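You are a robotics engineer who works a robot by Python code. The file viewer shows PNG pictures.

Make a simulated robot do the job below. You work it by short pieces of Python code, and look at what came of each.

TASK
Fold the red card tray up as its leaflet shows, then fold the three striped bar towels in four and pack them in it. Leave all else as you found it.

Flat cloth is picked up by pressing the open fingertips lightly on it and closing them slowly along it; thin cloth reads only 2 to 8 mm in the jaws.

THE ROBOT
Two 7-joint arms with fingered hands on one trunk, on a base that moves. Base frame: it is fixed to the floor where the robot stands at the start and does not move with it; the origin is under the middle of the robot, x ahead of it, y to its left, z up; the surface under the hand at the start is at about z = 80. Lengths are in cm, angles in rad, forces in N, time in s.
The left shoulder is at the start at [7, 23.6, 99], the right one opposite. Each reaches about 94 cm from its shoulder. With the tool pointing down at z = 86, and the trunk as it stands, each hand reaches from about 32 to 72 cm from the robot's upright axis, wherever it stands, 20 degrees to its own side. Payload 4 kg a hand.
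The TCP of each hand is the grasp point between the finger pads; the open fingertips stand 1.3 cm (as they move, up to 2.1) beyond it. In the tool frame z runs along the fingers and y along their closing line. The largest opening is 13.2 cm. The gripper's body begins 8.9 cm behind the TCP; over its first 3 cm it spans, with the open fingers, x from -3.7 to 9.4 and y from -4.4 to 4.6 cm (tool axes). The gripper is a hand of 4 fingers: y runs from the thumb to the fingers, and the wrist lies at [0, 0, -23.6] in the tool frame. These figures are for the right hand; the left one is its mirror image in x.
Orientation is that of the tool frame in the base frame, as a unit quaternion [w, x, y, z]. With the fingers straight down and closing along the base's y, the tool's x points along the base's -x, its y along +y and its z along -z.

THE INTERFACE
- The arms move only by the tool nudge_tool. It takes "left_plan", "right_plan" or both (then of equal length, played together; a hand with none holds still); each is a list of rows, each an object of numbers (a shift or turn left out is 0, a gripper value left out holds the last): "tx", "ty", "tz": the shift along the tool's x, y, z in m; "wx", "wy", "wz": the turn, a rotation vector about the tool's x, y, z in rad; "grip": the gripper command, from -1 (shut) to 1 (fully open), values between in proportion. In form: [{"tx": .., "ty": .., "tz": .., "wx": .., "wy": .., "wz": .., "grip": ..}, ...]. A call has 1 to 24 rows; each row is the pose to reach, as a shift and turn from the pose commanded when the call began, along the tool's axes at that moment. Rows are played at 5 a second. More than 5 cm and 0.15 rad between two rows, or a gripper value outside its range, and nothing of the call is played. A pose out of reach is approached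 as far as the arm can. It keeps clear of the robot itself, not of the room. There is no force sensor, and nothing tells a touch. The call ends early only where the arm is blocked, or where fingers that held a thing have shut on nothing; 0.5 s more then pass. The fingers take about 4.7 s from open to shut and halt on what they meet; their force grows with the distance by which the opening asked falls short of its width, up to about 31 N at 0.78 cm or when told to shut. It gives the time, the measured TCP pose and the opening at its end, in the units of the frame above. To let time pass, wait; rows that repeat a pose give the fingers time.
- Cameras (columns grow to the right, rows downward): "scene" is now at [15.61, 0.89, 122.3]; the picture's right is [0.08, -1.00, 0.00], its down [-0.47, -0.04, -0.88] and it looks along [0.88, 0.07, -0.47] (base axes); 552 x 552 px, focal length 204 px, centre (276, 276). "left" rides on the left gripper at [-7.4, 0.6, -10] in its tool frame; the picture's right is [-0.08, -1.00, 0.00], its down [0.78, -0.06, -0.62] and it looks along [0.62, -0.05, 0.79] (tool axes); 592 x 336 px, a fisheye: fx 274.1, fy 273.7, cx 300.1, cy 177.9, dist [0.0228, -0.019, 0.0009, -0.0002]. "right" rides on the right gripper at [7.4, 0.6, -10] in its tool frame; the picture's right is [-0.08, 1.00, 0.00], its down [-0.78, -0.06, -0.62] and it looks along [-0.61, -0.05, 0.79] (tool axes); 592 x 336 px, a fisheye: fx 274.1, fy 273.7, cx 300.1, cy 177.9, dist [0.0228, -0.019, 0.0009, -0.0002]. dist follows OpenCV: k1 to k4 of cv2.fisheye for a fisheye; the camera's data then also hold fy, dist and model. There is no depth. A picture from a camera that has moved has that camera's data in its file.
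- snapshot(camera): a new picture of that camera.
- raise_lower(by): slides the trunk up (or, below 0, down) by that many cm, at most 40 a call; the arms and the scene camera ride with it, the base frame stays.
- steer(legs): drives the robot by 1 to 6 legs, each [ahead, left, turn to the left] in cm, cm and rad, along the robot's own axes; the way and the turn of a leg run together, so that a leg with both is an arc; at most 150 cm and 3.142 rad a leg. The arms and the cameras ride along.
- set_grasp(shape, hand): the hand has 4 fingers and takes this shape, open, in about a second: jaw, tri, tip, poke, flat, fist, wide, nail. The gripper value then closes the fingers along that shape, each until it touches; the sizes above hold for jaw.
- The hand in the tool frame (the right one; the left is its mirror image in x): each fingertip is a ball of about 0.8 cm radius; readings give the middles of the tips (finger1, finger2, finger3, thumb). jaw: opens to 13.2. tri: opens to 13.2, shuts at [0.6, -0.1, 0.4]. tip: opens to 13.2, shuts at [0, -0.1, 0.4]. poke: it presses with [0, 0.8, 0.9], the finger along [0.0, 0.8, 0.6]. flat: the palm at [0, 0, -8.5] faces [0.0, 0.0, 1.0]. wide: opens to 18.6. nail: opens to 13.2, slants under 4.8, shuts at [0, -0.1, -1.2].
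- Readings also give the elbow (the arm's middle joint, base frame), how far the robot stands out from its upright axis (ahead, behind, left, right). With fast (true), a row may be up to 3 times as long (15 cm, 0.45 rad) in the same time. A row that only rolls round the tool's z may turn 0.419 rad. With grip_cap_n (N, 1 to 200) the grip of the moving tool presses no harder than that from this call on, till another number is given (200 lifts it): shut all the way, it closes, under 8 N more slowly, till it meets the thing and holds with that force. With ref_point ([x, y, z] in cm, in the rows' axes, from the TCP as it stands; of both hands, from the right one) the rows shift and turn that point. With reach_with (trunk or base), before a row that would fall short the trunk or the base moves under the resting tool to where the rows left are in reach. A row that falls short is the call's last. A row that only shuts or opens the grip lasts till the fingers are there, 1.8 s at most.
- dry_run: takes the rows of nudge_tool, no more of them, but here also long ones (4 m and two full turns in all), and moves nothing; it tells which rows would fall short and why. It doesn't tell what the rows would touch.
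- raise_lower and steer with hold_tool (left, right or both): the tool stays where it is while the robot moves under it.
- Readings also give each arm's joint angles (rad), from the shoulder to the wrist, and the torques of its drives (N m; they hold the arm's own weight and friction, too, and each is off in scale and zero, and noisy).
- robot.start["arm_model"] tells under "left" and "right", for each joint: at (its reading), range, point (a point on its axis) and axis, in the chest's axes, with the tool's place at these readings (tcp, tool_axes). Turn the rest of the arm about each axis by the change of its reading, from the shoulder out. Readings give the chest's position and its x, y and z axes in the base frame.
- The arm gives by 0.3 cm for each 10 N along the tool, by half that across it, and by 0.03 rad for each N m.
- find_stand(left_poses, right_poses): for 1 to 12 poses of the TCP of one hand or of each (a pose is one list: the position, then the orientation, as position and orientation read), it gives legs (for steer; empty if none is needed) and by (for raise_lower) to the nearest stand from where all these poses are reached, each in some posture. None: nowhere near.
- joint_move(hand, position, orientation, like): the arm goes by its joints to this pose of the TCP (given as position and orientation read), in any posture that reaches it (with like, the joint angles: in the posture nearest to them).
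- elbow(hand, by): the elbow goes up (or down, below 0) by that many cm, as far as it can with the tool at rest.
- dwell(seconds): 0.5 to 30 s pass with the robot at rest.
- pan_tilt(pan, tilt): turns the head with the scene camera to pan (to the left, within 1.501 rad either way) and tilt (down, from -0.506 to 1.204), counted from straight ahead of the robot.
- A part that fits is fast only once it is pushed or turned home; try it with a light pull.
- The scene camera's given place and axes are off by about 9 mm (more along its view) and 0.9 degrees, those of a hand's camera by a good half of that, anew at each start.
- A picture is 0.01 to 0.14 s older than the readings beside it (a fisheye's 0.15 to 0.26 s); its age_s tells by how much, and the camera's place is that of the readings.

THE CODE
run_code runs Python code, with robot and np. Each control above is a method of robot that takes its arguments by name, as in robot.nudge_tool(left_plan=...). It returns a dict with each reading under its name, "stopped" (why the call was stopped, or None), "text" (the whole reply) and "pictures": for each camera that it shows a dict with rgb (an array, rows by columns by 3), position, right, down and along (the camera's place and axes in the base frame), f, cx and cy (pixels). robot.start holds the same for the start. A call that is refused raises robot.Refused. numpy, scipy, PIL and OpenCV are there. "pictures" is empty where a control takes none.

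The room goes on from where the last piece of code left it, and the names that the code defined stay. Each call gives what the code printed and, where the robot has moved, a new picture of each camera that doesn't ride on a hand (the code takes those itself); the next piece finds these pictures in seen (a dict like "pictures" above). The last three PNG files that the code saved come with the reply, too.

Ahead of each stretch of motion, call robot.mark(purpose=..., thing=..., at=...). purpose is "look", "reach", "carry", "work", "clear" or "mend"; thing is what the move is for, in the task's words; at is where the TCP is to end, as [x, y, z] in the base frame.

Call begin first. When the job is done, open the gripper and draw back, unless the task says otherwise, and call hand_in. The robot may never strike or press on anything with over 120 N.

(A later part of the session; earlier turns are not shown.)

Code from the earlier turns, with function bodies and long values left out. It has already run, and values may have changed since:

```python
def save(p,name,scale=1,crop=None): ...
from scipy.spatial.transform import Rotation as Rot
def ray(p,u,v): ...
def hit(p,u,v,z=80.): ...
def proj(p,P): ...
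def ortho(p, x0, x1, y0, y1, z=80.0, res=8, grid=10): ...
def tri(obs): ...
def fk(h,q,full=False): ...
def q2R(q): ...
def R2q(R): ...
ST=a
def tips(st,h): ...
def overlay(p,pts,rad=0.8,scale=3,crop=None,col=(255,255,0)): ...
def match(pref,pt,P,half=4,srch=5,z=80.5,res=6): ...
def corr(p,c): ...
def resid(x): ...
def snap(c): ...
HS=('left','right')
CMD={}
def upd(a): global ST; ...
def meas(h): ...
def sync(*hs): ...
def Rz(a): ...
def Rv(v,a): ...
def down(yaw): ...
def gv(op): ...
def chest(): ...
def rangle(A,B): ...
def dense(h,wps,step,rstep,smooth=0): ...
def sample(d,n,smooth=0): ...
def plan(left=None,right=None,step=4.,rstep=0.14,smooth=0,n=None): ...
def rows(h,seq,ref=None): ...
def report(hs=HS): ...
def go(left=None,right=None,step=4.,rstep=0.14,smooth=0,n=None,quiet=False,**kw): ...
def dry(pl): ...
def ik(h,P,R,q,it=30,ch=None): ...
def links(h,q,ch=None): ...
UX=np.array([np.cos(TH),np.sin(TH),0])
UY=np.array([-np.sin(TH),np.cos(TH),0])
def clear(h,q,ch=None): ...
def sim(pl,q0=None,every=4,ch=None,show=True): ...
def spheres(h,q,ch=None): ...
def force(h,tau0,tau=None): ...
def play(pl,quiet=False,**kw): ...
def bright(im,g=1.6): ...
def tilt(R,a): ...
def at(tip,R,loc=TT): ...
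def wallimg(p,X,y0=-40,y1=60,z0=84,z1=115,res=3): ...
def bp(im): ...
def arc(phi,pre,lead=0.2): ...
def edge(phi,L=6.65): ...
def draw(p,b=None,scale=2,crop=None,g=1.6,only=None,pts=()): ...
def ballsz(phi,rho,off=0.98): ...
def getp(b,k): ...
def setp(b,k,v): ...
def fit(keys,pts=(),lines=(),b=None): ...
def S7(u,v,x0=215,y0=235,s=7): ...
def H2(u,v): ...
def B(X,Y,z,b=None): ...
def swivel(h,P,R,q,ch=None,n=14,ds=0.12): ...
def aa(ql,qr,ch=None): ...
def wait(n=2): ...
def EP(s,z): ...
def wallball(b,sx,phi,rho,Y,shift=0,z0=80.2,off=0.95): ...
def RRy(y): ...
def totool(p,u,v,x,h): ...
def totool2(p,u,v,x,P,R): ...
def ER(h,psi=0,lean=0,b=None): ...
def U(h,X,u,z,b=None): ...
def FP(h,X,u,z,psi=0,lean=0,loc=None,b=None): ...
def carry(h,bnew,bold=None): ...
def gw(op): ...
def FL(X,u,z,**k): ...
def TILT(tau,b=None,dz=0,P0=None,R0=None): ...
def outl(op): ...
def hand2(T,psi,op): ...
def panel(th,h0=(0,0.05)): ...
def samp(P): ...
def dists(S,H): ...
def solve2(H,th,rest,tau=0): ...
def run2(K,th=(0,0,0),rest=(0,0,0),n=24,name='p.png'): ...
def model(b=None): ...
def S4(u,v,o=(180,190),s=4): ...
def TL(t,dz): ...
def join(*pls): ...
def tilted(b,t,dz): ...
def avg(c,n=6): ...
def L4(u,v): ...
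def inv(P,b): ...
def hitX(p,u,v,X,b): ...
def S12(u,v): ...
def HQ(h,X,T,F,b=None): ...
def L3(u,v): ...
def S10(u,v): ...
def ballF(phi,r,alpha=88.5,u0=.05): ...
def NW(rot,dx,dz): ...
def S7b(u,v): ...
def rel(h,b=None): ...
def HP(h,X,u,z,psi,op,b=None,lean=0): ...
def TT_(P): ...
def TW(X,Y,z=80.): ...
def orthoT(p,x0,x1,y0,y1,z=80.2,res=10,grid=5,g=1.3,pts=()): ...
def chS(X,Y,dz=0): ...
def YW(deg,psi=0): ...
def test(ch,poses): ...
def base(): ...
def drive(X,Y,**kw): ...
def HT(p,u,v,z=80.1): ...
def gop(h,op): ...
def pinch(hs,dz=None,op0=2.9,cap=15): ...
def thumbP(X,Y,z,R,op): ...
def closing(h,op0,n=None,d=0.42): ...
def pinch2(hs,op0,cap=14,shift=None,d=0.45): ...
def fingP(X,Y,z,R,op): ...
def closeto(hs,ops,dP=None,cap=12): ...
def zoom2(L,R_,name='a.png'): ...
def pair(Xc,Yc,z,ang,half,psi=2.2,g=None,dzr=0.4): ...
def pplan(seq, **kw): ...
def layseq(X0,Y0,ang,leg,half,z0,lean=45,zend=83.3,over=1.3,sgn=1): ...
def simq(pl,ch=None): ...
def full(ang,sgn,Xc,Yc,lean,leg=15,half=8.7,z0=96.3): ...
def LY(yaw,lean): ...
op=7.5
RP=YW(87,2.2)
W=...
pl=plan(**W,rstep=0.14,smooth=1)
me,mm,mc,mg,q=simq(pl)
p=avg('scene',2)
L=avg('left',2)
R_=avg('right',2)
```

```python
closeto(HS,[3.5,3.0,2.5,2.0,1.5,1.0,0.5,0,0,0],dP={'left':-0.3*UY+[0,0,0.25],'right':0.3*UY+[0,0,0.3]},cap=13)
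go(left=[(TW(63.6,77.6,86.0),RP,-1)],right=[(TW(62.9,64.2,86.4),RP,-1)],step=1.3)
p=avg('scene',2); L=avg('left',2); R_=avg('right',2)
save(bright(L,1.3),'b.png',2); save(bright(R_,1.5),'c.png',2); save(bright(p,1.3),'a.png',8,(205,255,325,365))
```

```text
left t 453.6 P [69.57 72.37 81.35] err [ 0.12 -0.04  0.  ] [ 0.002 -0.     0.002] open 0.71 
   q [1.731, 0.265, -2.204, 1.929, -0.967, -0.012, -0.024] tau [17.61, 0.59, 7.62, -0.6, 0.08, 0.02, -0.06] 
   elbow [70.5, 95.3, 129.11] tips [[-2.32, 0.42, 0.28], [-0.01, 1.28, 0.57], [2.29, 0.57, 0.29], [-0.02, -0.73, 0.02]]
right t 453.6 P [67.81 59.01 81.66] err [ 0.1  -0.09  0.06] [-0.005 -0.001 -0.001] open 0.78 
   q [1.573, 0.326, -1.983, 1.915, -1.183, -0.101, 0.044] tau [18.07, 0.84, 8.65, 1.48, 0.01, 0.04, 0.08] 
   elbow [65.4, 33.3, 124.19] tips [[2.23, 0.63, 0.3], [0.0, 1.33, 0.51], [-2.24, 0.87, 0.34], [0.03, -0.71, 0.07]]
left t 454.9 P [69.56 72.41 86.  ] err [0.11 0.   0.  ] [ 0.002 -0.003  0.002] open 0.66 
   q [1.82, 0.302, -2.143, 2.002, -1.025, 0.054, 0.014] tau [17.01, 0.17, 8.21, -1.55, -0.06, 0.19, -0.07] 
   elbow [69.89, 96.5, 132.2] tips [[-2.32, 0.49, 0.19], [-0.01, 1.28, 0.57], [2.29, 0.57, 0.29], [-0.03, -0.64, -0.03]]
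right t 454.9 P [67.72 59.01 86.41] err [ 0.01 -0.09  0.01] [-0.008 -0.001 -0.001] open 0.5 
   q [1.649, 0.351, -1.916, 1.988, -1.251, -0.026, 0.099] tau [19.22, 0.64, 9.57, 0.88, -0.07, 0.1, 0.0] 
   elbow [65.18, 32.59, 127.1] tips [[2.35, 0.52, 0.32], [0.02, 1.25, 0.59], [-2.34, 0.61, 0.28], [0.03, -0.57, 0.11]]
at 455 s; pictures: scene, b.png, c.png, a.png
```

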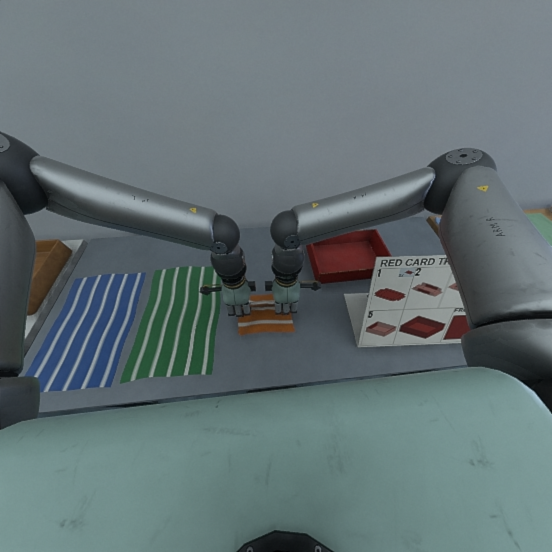

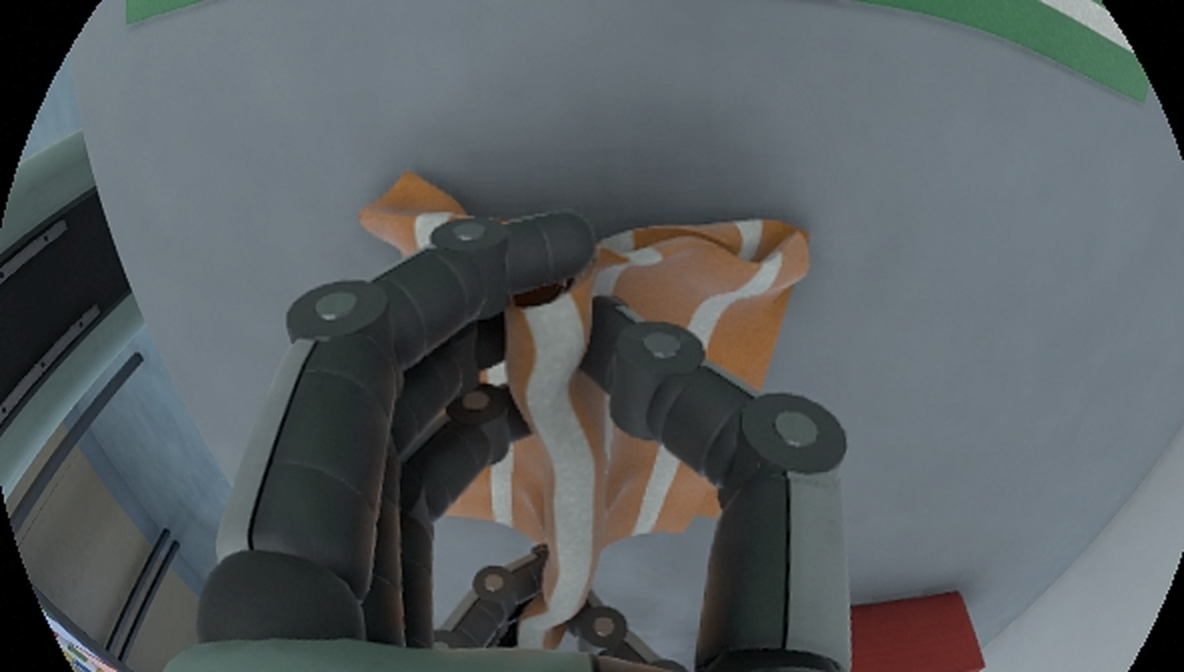

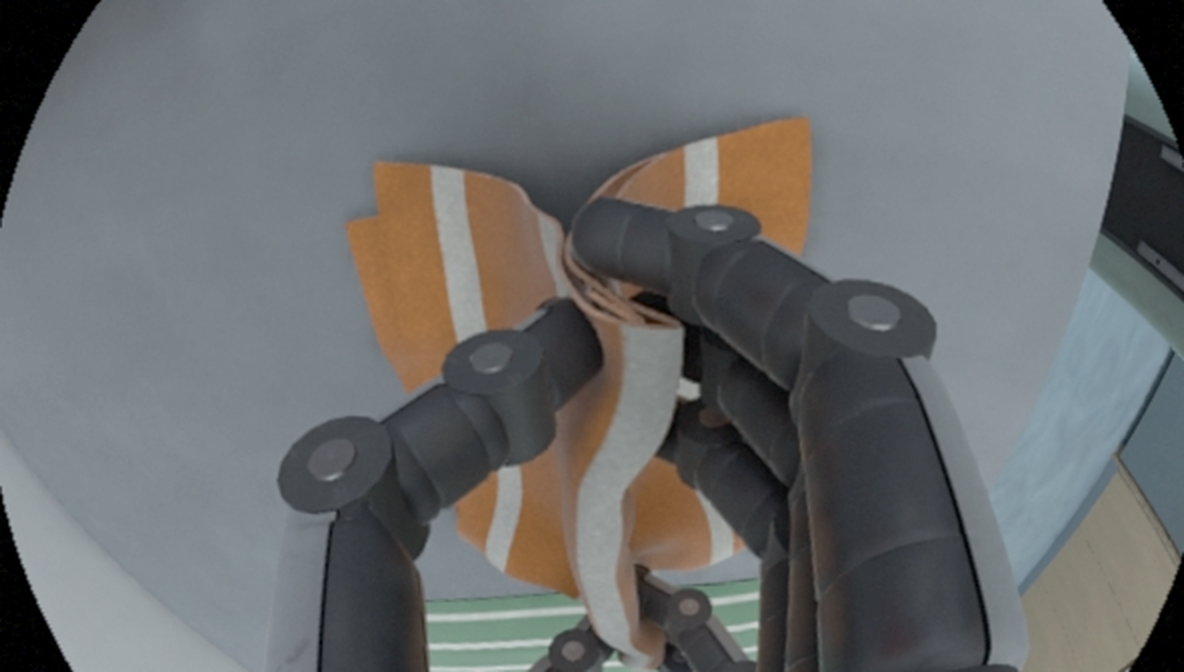

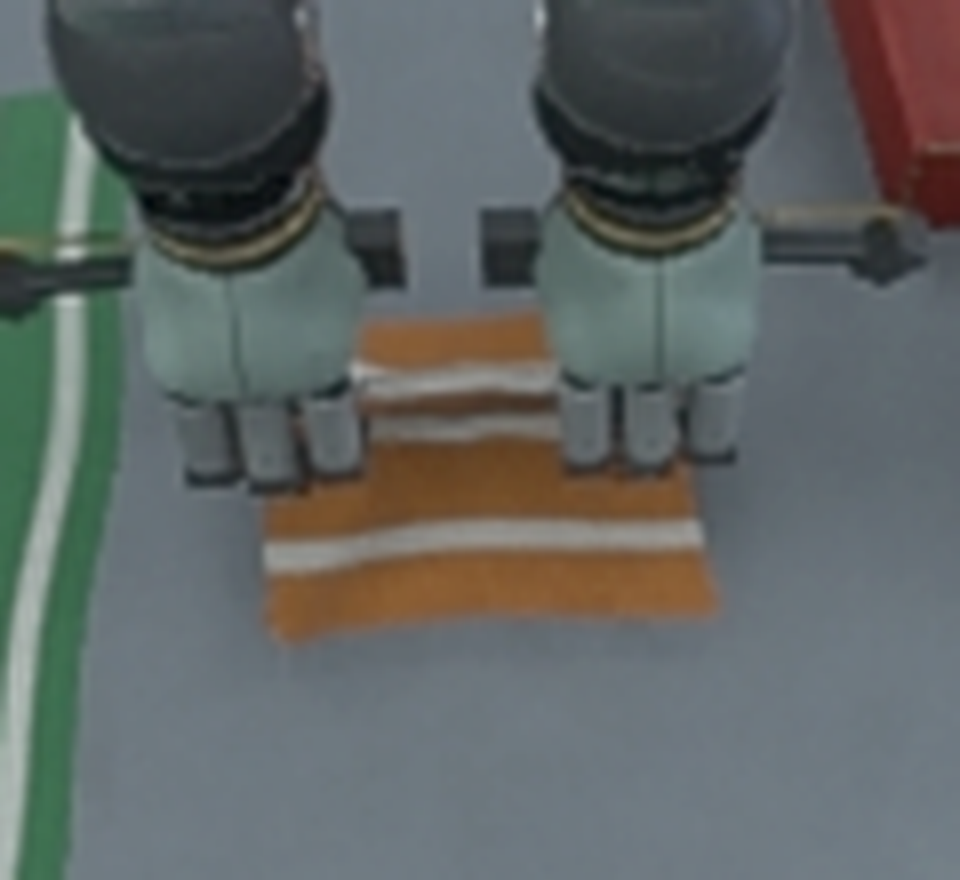

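```python
save(orthoT(p,68,100,16,56,87,20,grid=2),'a.png')
def HR(h,out=0,lean=0,yaw=90):
    # out: wrist leans to its own side; lean: wrist leans away from the robot
    s=1 if h=='left' else -1
    return Rot.from_rotvec(np.radians(lean)*UY).as_matrix()@Rot.from_rotvec(-s*np.radians(out)*UX).as_matrix()@YW(yaw,0)
print(HR('left',6,10)[:,2],HR('right',6,10)[:,2],YW(90,10)[:,2])
def sbs(seq,half=6.75,dy=0,**kw):
    # rows: X,Y,z,out,lean,open,cm per row
    W={h:[(TW(X,Y+(half if h=='left' else -half),z+(0 if h=='left' else .4)),HR(h,o,l),-1 if g is None else gop(h,g),s) for X,Y,z,o,l,g,s in seq] for h in HS}
    return plan(**W,**kw)
def simfrom(seq,X,Y,half=6.75,dz=0):
    ch=chS(X,Y,dz); q={h:np.array(ST[h+'_joint angles'],float) for h in HS}
    for X_,Y_,z,o,l,g,s in seq:
        es=[];cl=[]
        for h in HS:
            q[h],e=ik(h,TW(X_,Y_+(half if h=='left' else -half),z),HR(h,o,l),q[h],it=60,ch=ch); es.append(e); cl.append(clear(h,q[h],ch))
        A,B_=spheres('left',q['left'],ch),spheres('right',q['right'],ch)
        mm=(np.linalg.norm(A[:,None,:3]-B_[None,:,:3],axis=2)-A[:,3:4]-B_[None,:,3]).min()
        print((X_,Y_,z,o,l),'ik',np.round(es,2),'arm %.1f'%mm,np.min(cl,0).round(1),q['left'].round(2))
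for bx in (26,28):
  simfrom([(77,36,100,5,2,None,2),(77,36,92,5,2,None,2),(81,36,87,5,6,None,2),(86,36,83.5,5,10,None,2),(89,36,84,5,6,3,2),(88,36,92,5,2,3,2)],bx,37)
print([x for x in ST['text'].split('\n') if 'stands' in x])
```

```text
[-0.18031679 -0.09075394 -0.97941287] [-0.16402688  0.11766735 -0.97941287] [-0.17312021  0.01353083 -0.98480775]
(77, 36, 100, 5, 2) ik [0. 0.] arm 6.0 [ 9.7 26.4 27.1] [ 2.03  0.34 -2.03  1.76 -1.11  0.42 -0.14]
(77, 36, 92, 5, 2) ik [0. 0.] arm 6.0 [ 8.9 26.4 19.1] [ 1.89  0.31 -2.1   1.73 -1.02  0.29 -0.15]
(81, 36, 87, 5, 6) ik [0. 0.] arm 6.0 [13.3 20.8 14.1] [ 1.78  0.21 -2.17  1.44 -0.99  0.4  -0.3 ]
(86, 36, 83.5, 5, 10) ik [0. 0.] arm 4.4 [11.3 14.1 10.5] [ 1.66  0.03 -2.29  1.   -0.99  0.64 -0.49]
(89, 36, 84, 5, 6) ik [0. 0.] arm 4.4 [11.4 12.8 11.1] [ 1.66  0.   -2.31  0.93 -0.96  0.62 -0.5 ]
(88, 36, 92, 5, 2) ik [0. 0.] arm 5.8 [15.9 15.4 19.1] [ 1.83  0.13 -2.19  1.21 -1.03  0.51 -0.43]
(77, 36, 100, 5, 2) ik [0. 0.] arm 6.0 [ 9.7 26.4 27.1] [ 2.04  0.36 -2.02  1.84 -1.1   0.4  -0.09]
(77, 36, 92, 5, 2) ik [0. 0.] arm 6.0 [ 8.9 26.4 19.1] [ 1.9   0.33 -2.09  1.81 -1.02  0.25 -0.1 ]
(81, 36, 87, 5, 6) ik [0. 0.] arm 6.0 [13.3 20.8 14.1] [ 1.79  0.24 -2.16  1.53 -0.98  0.35 -0.26]
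(86, 36, 83.5, 5, 10) ik [0. 0.] arm 5.3 [11.8 14.1 10.5] [ 1.68  0.08 -2.25  1.13 -0.98  0.56 -0.43]
(89, 36, 84, 5, 6) ik [0. 0.] arm 5.3 [12.  12.8 11.1] [ 1.68  0.06 -2.27  1.07 -0.96  0.55 -0.45]
(88, 36, 92, 5, 2) ik [0. 0.] arm 6.0 [15.7 15.4 19.1] [ 1.85  0.17 -2.17  1.32 -1.02  0.46 -0.37]
['stands out: [48.0, 29.0, 39.0, 40.0]']
at 455 s; pictures: a.png
```

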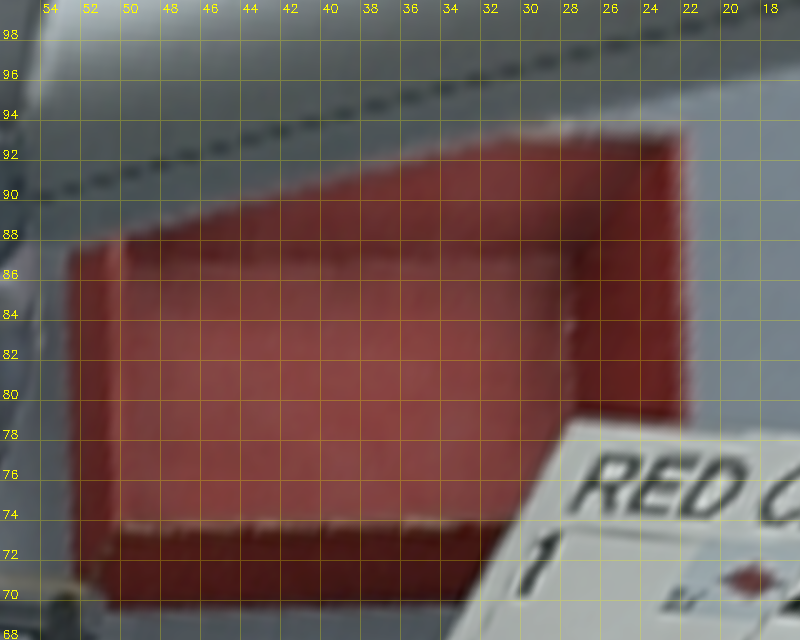

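```python
robot.mark(purpose='carry',thing='orange striped bar towel, to the red card tray',at=TW(78,36,100).tolist())
pl=sbs([(63.4,70.9,92.5,2,2,None,1.8),(67,70.3,98.5,4,2,None,2.2),(74.3,69.1,100.5,5,2,None,2.4)],half=6.7,smooth=1)
ok=play(pl)
L=snap('left'); R_=snap('right')
save(bright(L,1.3),'b.png',2); save(bright(R_,1.5),'c.png',2)
```

```text
left t 457.9 P [ 80.    69.69 100.55] err [ 0.02 -0.09  0.05] [ 0.004 -0.004 -0.001] open 0.65 
   q [2.04, 0.319, -2.03, 1.717, -1.122, 0.438, -0.168] tau [19.57, 1.02, 9.26, -3.11, 0.23, -0.04, 0.0] 
   elbow [67.39, 97.1, 139.49] tips [[-2.32, 0.49, 0.19], [-0.01, 1.28, 0.57], [2.29, 0.57, 0.29], [-0.03, -0.64, -0.03]]
right t 457.9 P [ 79.    56.38 100.92] err [ 0.06 -0.04  0.02] [-0.004 -0.003 -0.003] open 0.4 
   q [1.983, 0.403, -1.937, 1.733, -1.236, 0.387, -0.236] tau [21.46, 1.44, 10.32, -1.64, 0.12, -0.07, 0.1] 
   elbow [62.2, 31.09, 137.7] tips [[2.34, 0.41, 0.31], [-0.06, 1.32, 0.59], [-2.34, 0.61, 0.28], [0.03, -0.57, 0.11]]
at 459 s; pictures: scene, b.png, c.png
```

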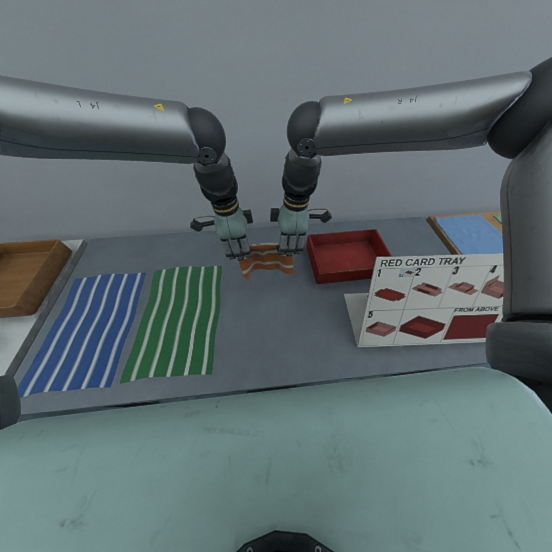

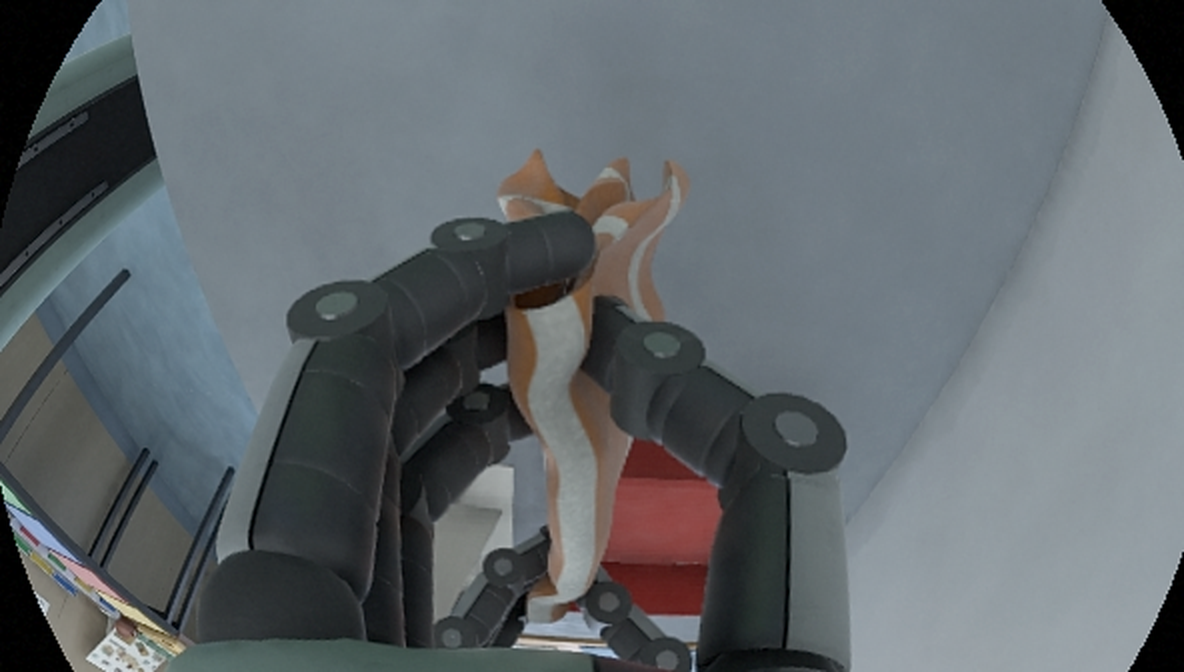

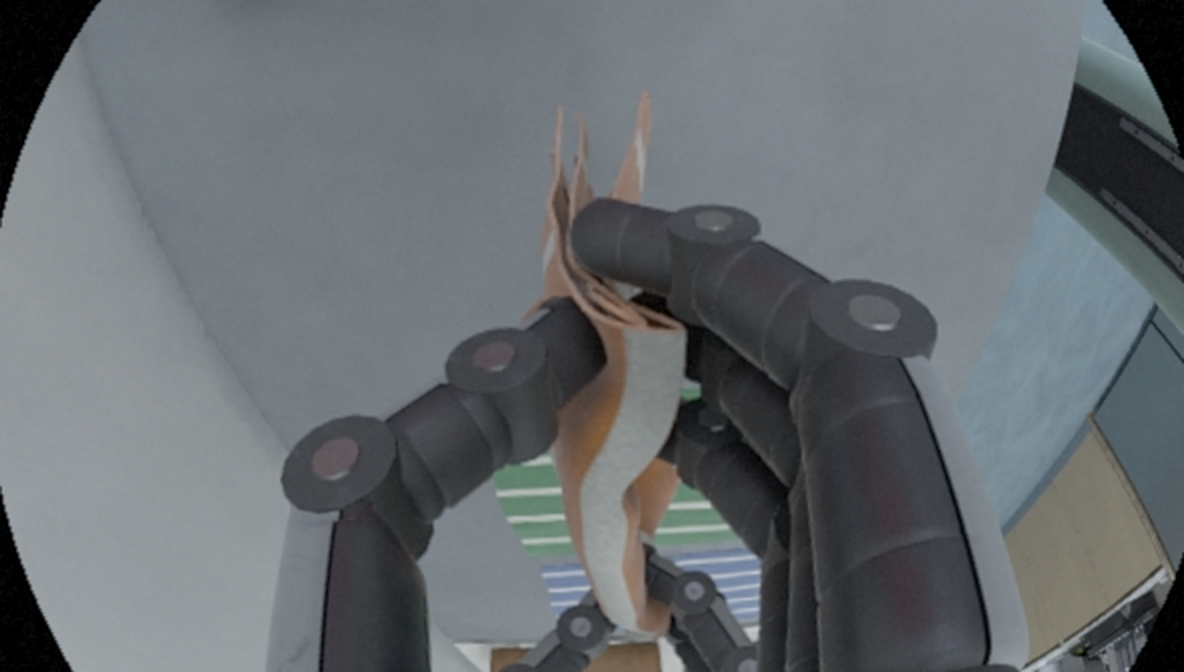

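```python
drive(26,37)
for h in HS: print(h,TT_(CMD[h][0]).round(2),CMD[h][0][2])
p=avg('scene',3); L=avg('left',2); R_=avg('right',2)
save(np.hstack([orthoT(q,66,100,14,58,87,11) for q in (L,p,R_)]),'a.png')
save(bright(L,1.3),'b.png',2); save(bright(R_,1.5),'c.png',2)
```

```text
leg [  4.06 -33.13   0.  ] None [25.5  37.73 -0.08] t 461.6 chest z 125.41
left [78.39 42.98] 100.51
right [78.33 29.62] 100.86
at 462 s; pictures: scene, a.png, b.png, c.png
```

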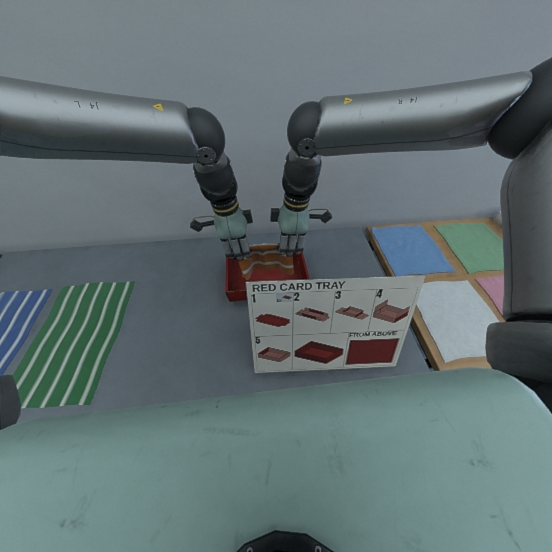

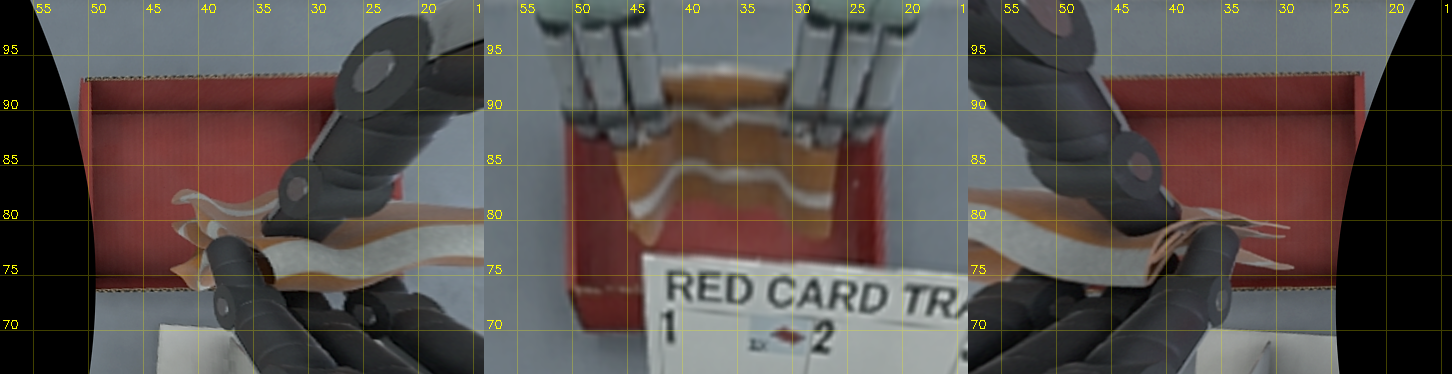

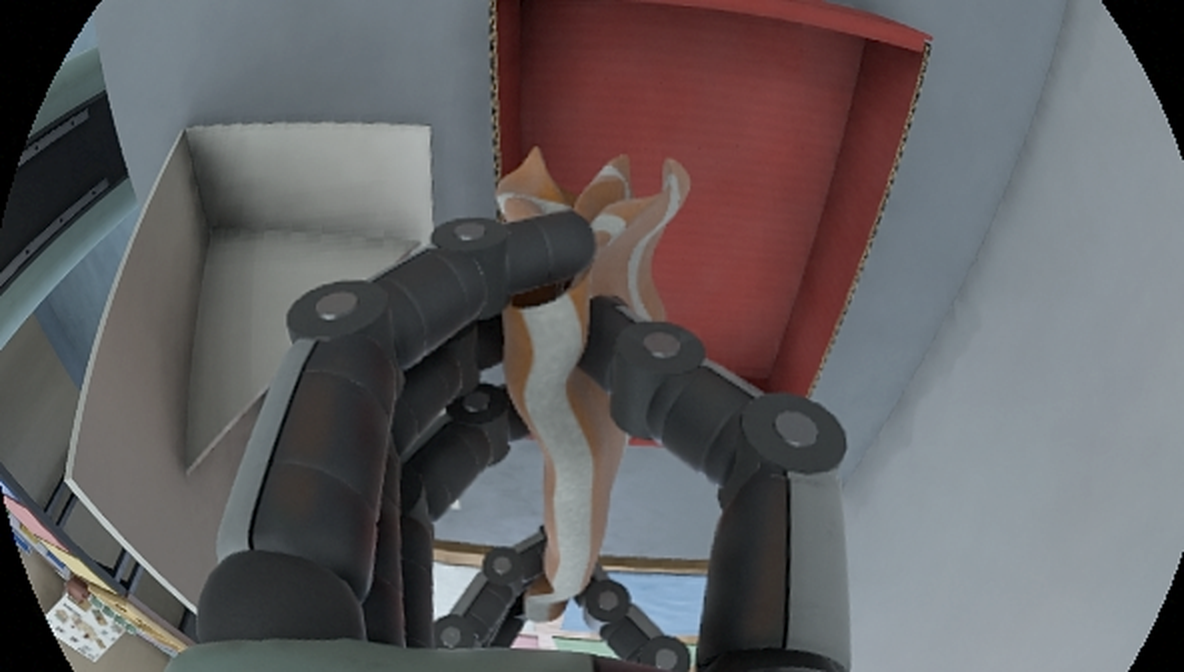

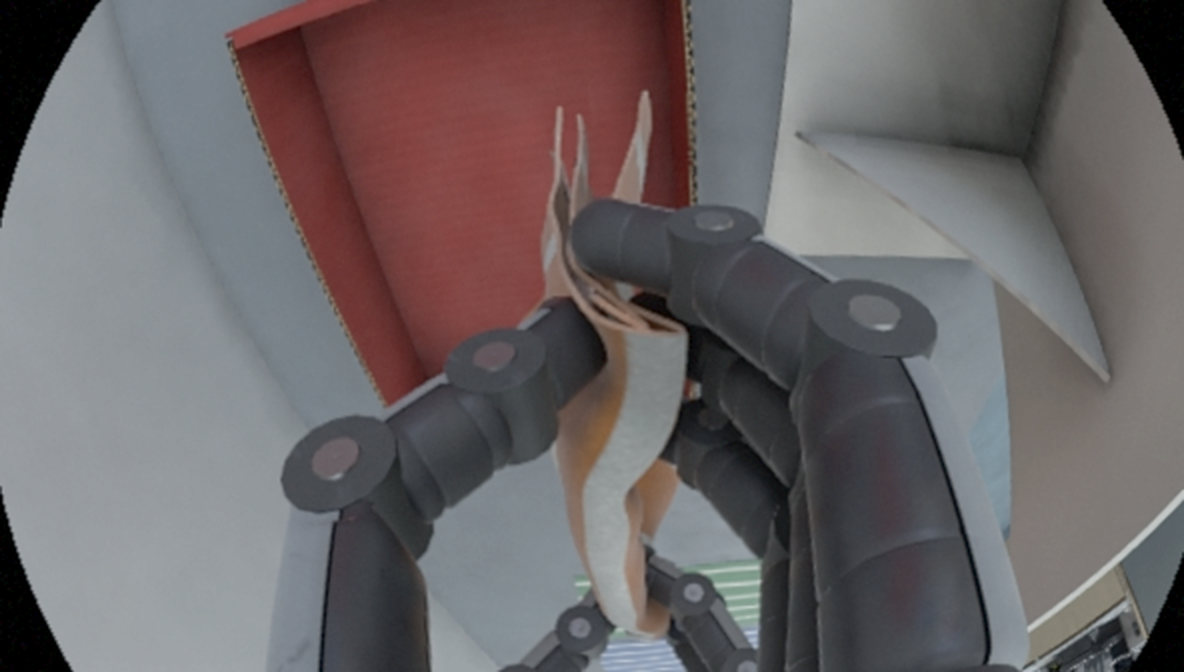

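```python
for l0 in (24,32):
    seq=[(80,36.2,96,5,l0*.6,None,2),(81.5,36.2,91.5,5,l0,None,1.4),(84,36.2,87.5,5,l0*.85,None,1.2),(86.3,36.2,84,5,15,None,1.2)]
    simfrom(seq,25.5,37.73); dry(sbs(seq,half=6.7,rstep=0.1))
```

```text
(80, 36.2, 96, 5, 14.399999999999999) ik [0. 0.] arm 4.9 [14.2 18.4 22.8] [ 1.91  0.18 -2.14  1.37 -1.15  0.69 -0.37]
(81.5, 36.2, 91.5, 5, 24) ik [0. 0.] arm 0.7 [15.7 13.1 17.6] [ 1.78 -0.03 -2.34  0.98 -1.18  1.   -0.58]
(84, 36.2, 87.5, 5, 20.4) ik [0. 0.] arm 0.9 [13.3 12.  13.9] [ 1.69 -0.07 -2.39  0.86 -1.11  0.96 -0.59]
(86.3, 36.2, 84, 5, 15) ik [0. 0.] arm 1.9 [11.5 11.8 10.7] [ 1.63 -0.07 -2.38  0.81 -1.04  0.84 -0.57]
every row is in reach
left fingertips at the last pose, as now bent (base frame): [[89.0, 38.5, 83.7], [88.0, 36.2, 83.9], [88.6, 33.9, 84.1], [90.0, 36.1, 83.8]]
right fingertips at the last pose, as now bent (base frame): [[87.6, 20.6, 84.0], [86.9, 22.9, 84.2], [87.9, 25.1, 84.5], [88.8, 22.8, 84.2]]
(80, 36.2, 96, 5, 19.2) ik [0. 0.] arm 3.3 [15.1 16.5 22.5] [ 1.9   0.11 -2.19  1.25 -1.18  0.82 -0.45]
(81.5, 36.2, 91.5, 5, 32) ik [0.07 0.07] arm -1.6 [16.2 11.3 17.2] [ 1.73 -0.18 -2.57  0.77 -1.21  1.35 -0.7 ]
(84, 36.2, 87.5, 5, 27.2) ik [0.08 0.08] arm -1.5 [13.3 10.5 13.6] [ 1.62 -0.2  -2.57  0.61 -1.2   1.27 -0.73]
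(86.3, 36.2, 84, 5, 15) ik [0. 0.] arm 1.7 [12.5 11.8 10.7] [ 1.54 -0.1  -2.2   0.62 -1.29  0.73 -0.81]
left hand would fall short: row 6, 7, 8, 9, 10, 11 (row 6: the arm would meet the other arm; short by 0.8 cm and 0.035 rad; another posture of the arm reaches the last pose; with reach_with the robot looks for a place from which the rows are in reach)
right hand would fall short: row 6, 7, 8, 9, 10, 11 (row 6: the arm would meet the other arm; short by 0.8 cm and 0.035 rad; another posture of the arm reaches the last pose; with reach_with the robot looks for a place from which the rows are in reach)
left fingertips at the last pose, as now bent (base frame): [[89.0, 38.5, 83.7], [88.0, 36.2, 83.9], [88.6, 33.9, 84.1], [90.0, 36.1, 83.8]]
right fingertips at the last pose, as now bent (base frame): [[87.6, 20.6, 84.0], [86.9, 22.9, 84.2], [87.9, 25.1, 84.5], [88.8, 22.8, 84.2]]
at 462 s; pictures: scene
```

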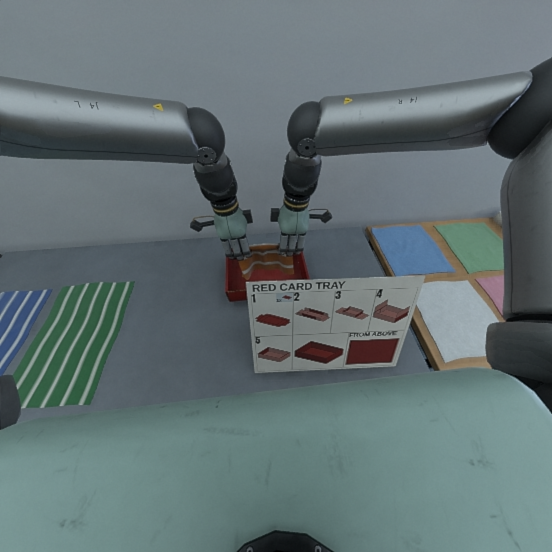

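```python
robot.mark(purpose='carry',thing='orange striped bar towel, into the red card tray',at=TW(86.3,36.2,84).tolist())
seq=[(81.2,36.2,96.5,6,13,None,1.8),(81.8,36.2,91.3,7,24,None,1.3)]
ok=play(sbs(seq,half=6.7,rstep=0.08,smooth=1))
p=avg('scene',2); L=avg('left',2); R_=avg('right',2)
save(bright(L,1.3),'b.png',2); save(bright(R_,1.5),'c.png',2)
```

```text
left t 464.2 P [84.89 36.54 91.33] err [-0.    0.14  0.03] [-0.003 -0.002  0.001] open 0.55 
   q [1.78, 0.014, -2.306, 1.014, -1.154, 0.967, -0.557] tau [23.45, 1.37, 5.24, -3.98, -0.41, 0.42, -0.04] 
   elbow [71.79, 54.0, 130.61] tips [[-2.31, 0.29, 0.17], [-0.03, 1.43, 0.61], [2.27, 0.49, 0.3], [0.01, -0.64, 0.14]]
right t 464.2 P [83.82 23.13 91.68] err [-0.03  0.09 -0.02] [ 0.001 -0.003  0.004] open 0.4 
   q [1.751, 0.072, -2.222, 0.991, -1.306, 0.892, -0.705] tau [25.65, 2.21, 6.98, -3.03, -0.47, 0.21, 0.09] 
   elbow [68.18, 8.88, 129.81] tips [[2.34, 0.41, 0.31], [-0.06, 1.32, 0.59], [-2.34, 0.61, 0.28], [0.03, -0.57, 0.11]]
at 464 s; pictures: scene, b.png, c.png
```

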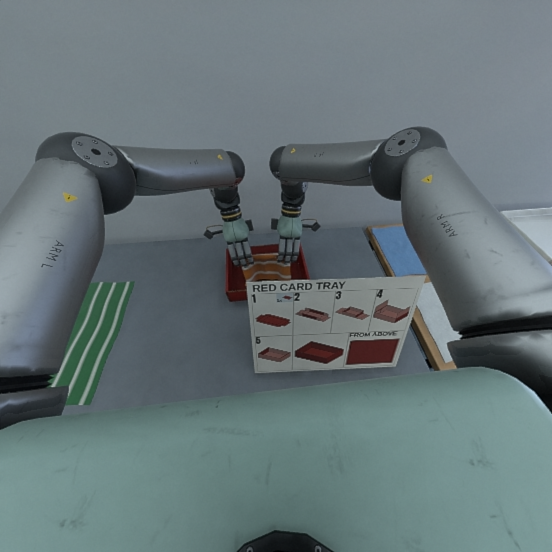

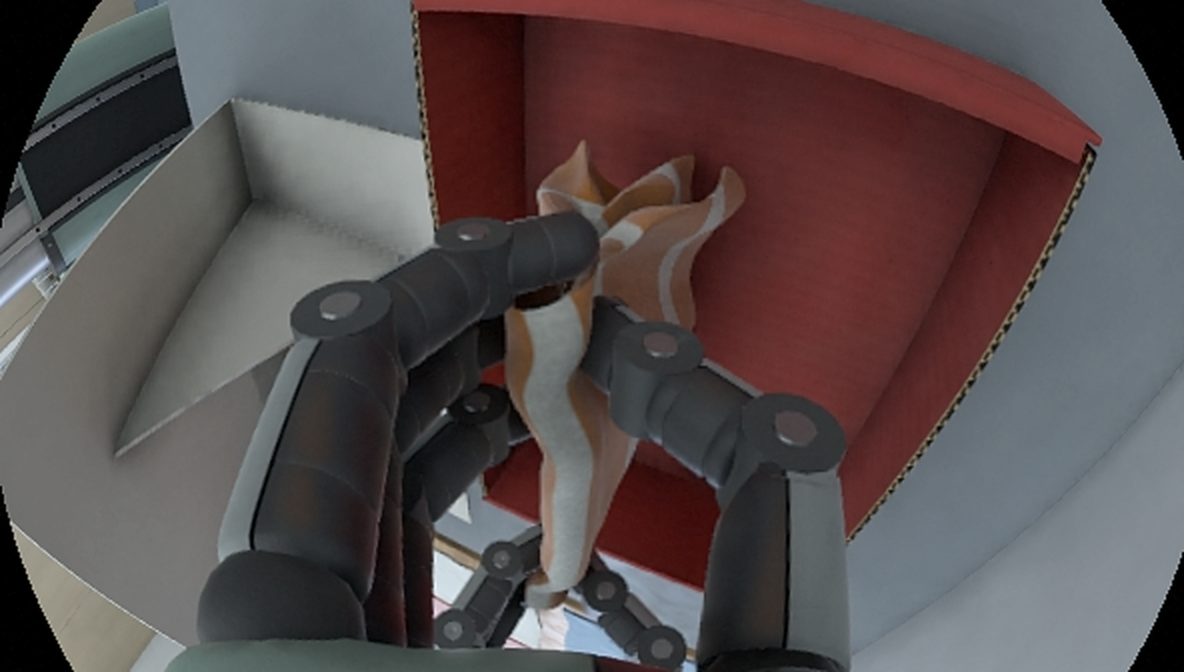

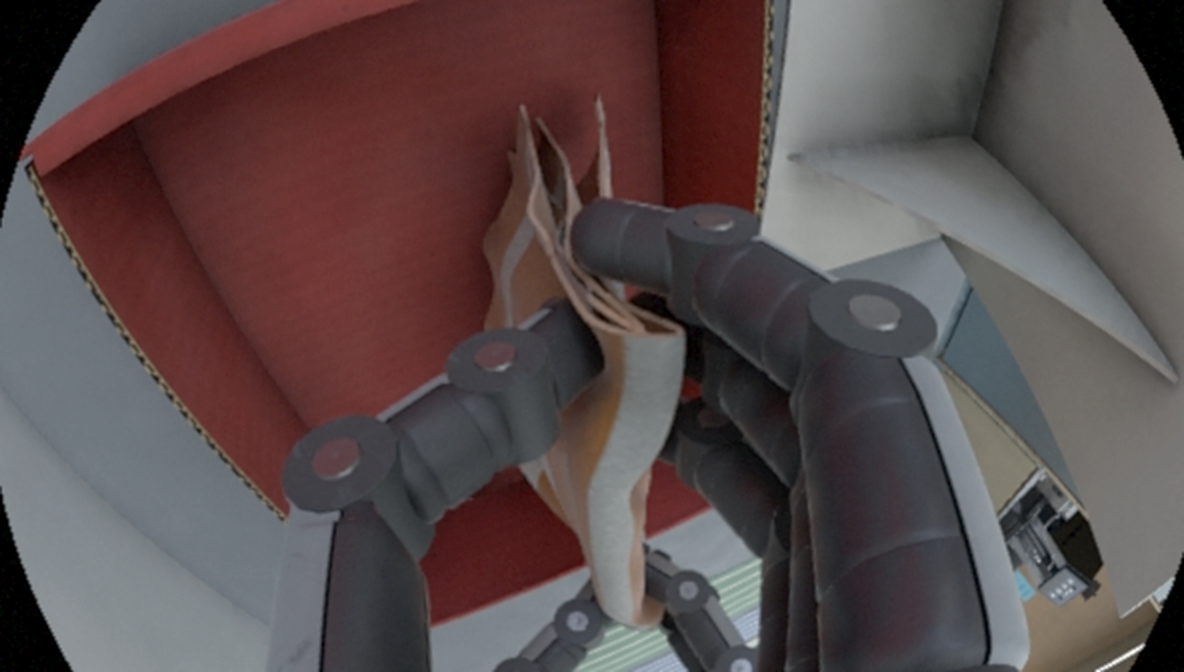

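```python
seq=[(78.6,36.2,92.0,7,24,None,1.3),(78.6,36.2,91.0,7,24,None,0.8),(82.3,36.2,89.0,7,22,None,1.2),(85,36.2,86.2,6,16,None,1.2),(86.2,36.2,84.2,5,10,None,1.0)]
ok=play(sbs(seq,half=6.7,rstep=0.08))
p=avg('scene',2); L=avg('left',2); R_=avg('right',2)
save(bright(L,1.3),'b.png',2); save(bright(R_,1.5),'c.png',2)
```

```text
left t 467.5 P [89.32 36.17 84.22] err [0.04 0.12 0.02] [-0.002  0.001  0.002] open 0.49 
   q [1.674, 0.04, -2.258, 1.023, -1.012, 0.621, -0.487] tau [23.02, 0.91, 5.74, -3.35, -0.08, 0.17, -0.04] 
   elbow [72.21, 54.82, 127.11] tips [[-2.31, 0.29, 0.17], [0.02, 1.26, 0.49], [2.27, 0.49, 0.3], [0.03, -0.8, 0.1]]
right t 467.5 P [88.17 22.82 84.55] err [-0.07  0.13 -0.05] [-0.     0.002 -0.002] open 0.4 
   q [1.669, 0.106, -2.21, 1.052, -1.072, 0.574, -0.557] tau [24.94, 1.47, 6.79, -2.57, -0.08, 0.01, 0.06] 
   elbow [68.3, 7.6, 127.0] tips [[2.34, 0.41, 0.31], [-0.06, 1.32, 0.59], [-2.34, 0.61, 0.28], [0.03, -0.57, 0.11]]
at 468 s; pictures: scene, b.png, c.png
```

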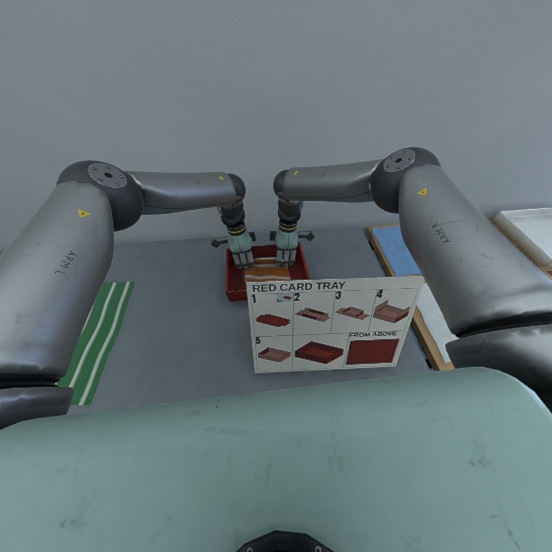

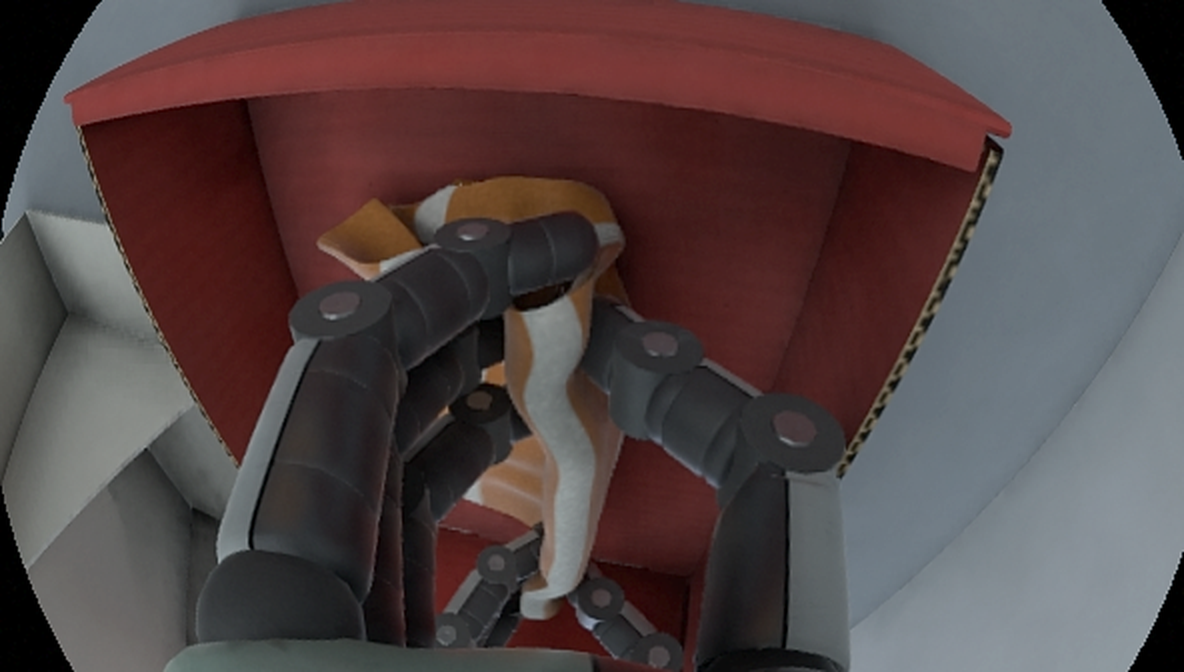

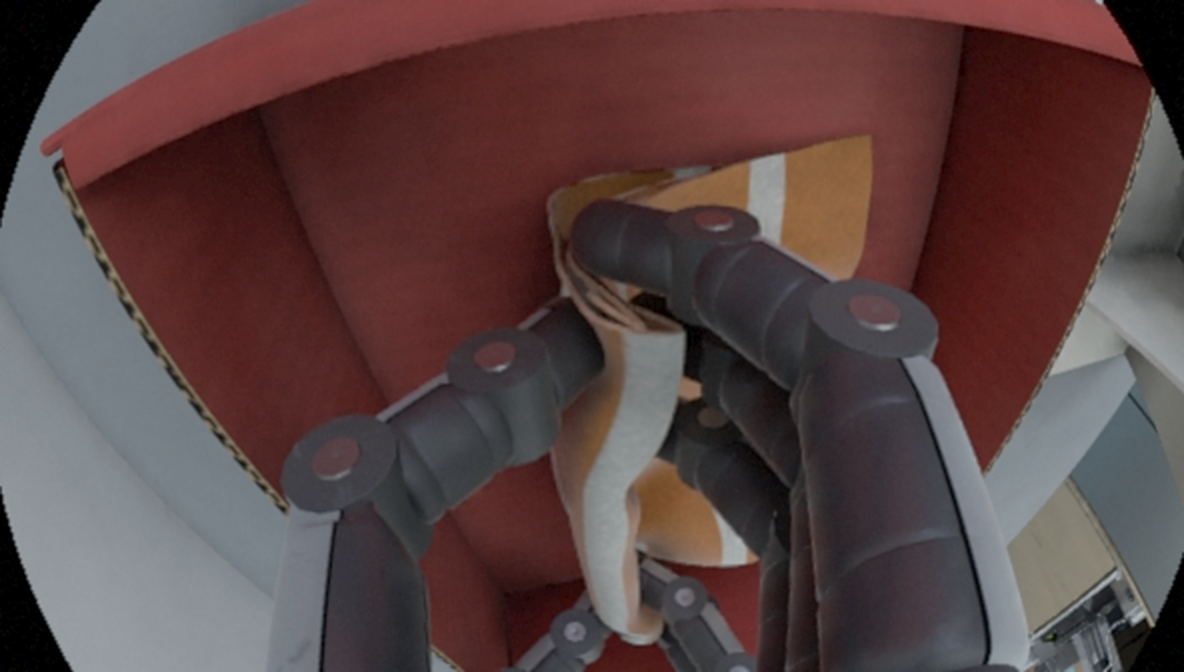

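```python
robot.mark(purpose='clear',thing='orange striped bar towel',at=TW(87.5,36.2,85).tolist())
seq=[(86.7,36.2,84.1,5,9,1.0,0.15),(87.4,36.2,84.6,5,5,2.2,0.25)]
pl=sbs(seq,half=6.8,rstep=0.08); print(len(pl['left'])); ok=play(pl)
p=avg('scene',2); L=avg('left',2); R_=avg('right',2)
save(bright(L,1.3),'b.png',2); save(bright(R_,1.5),'c.png',2)
```

```text
7
left t 469.4 P [90.51 36.14 84.6 ] err [0.03 0.08 0.  ] [-0.004 -0.003  0.001] open 2.2 
   q [1.695, 0.087, -2.225, 1.11, -0.977, 0.497, -0.45] tau [23.48, 0.61, 7.17, -3.06, 0.23, 0.12, -0.05] 
   elbow [72.31, 56.31, 127.9] tips [[-2.32, 1.88, 0.49], [-0.03, 1.88, 0.44], [2.25, 1.88, 0.56], [0.03, -1.98, 0.43]]
right t 469.4 P [89.36 22.53 84.97] err [-0.07  0.03 -0.03] [-0.003  0.001 -0.002] open 2.18 
   q [1.688, 0.152, -2.182, 1.134, -1.035, 0.461, -0.52] tau [25.0, 1.37, 8.07, -1.93, 0.04, 0.12, 0.03] 
   elbow [68.11, 6.1, 127.79] tips [[2.35, 1.93, 0.53], [-0.04, 1.89, 0.51], [-2.2, 1.89, 0.57], [-0.01, -2.11, 0.4]]
at 470 s; pictures: scene, b.png, c.png
```

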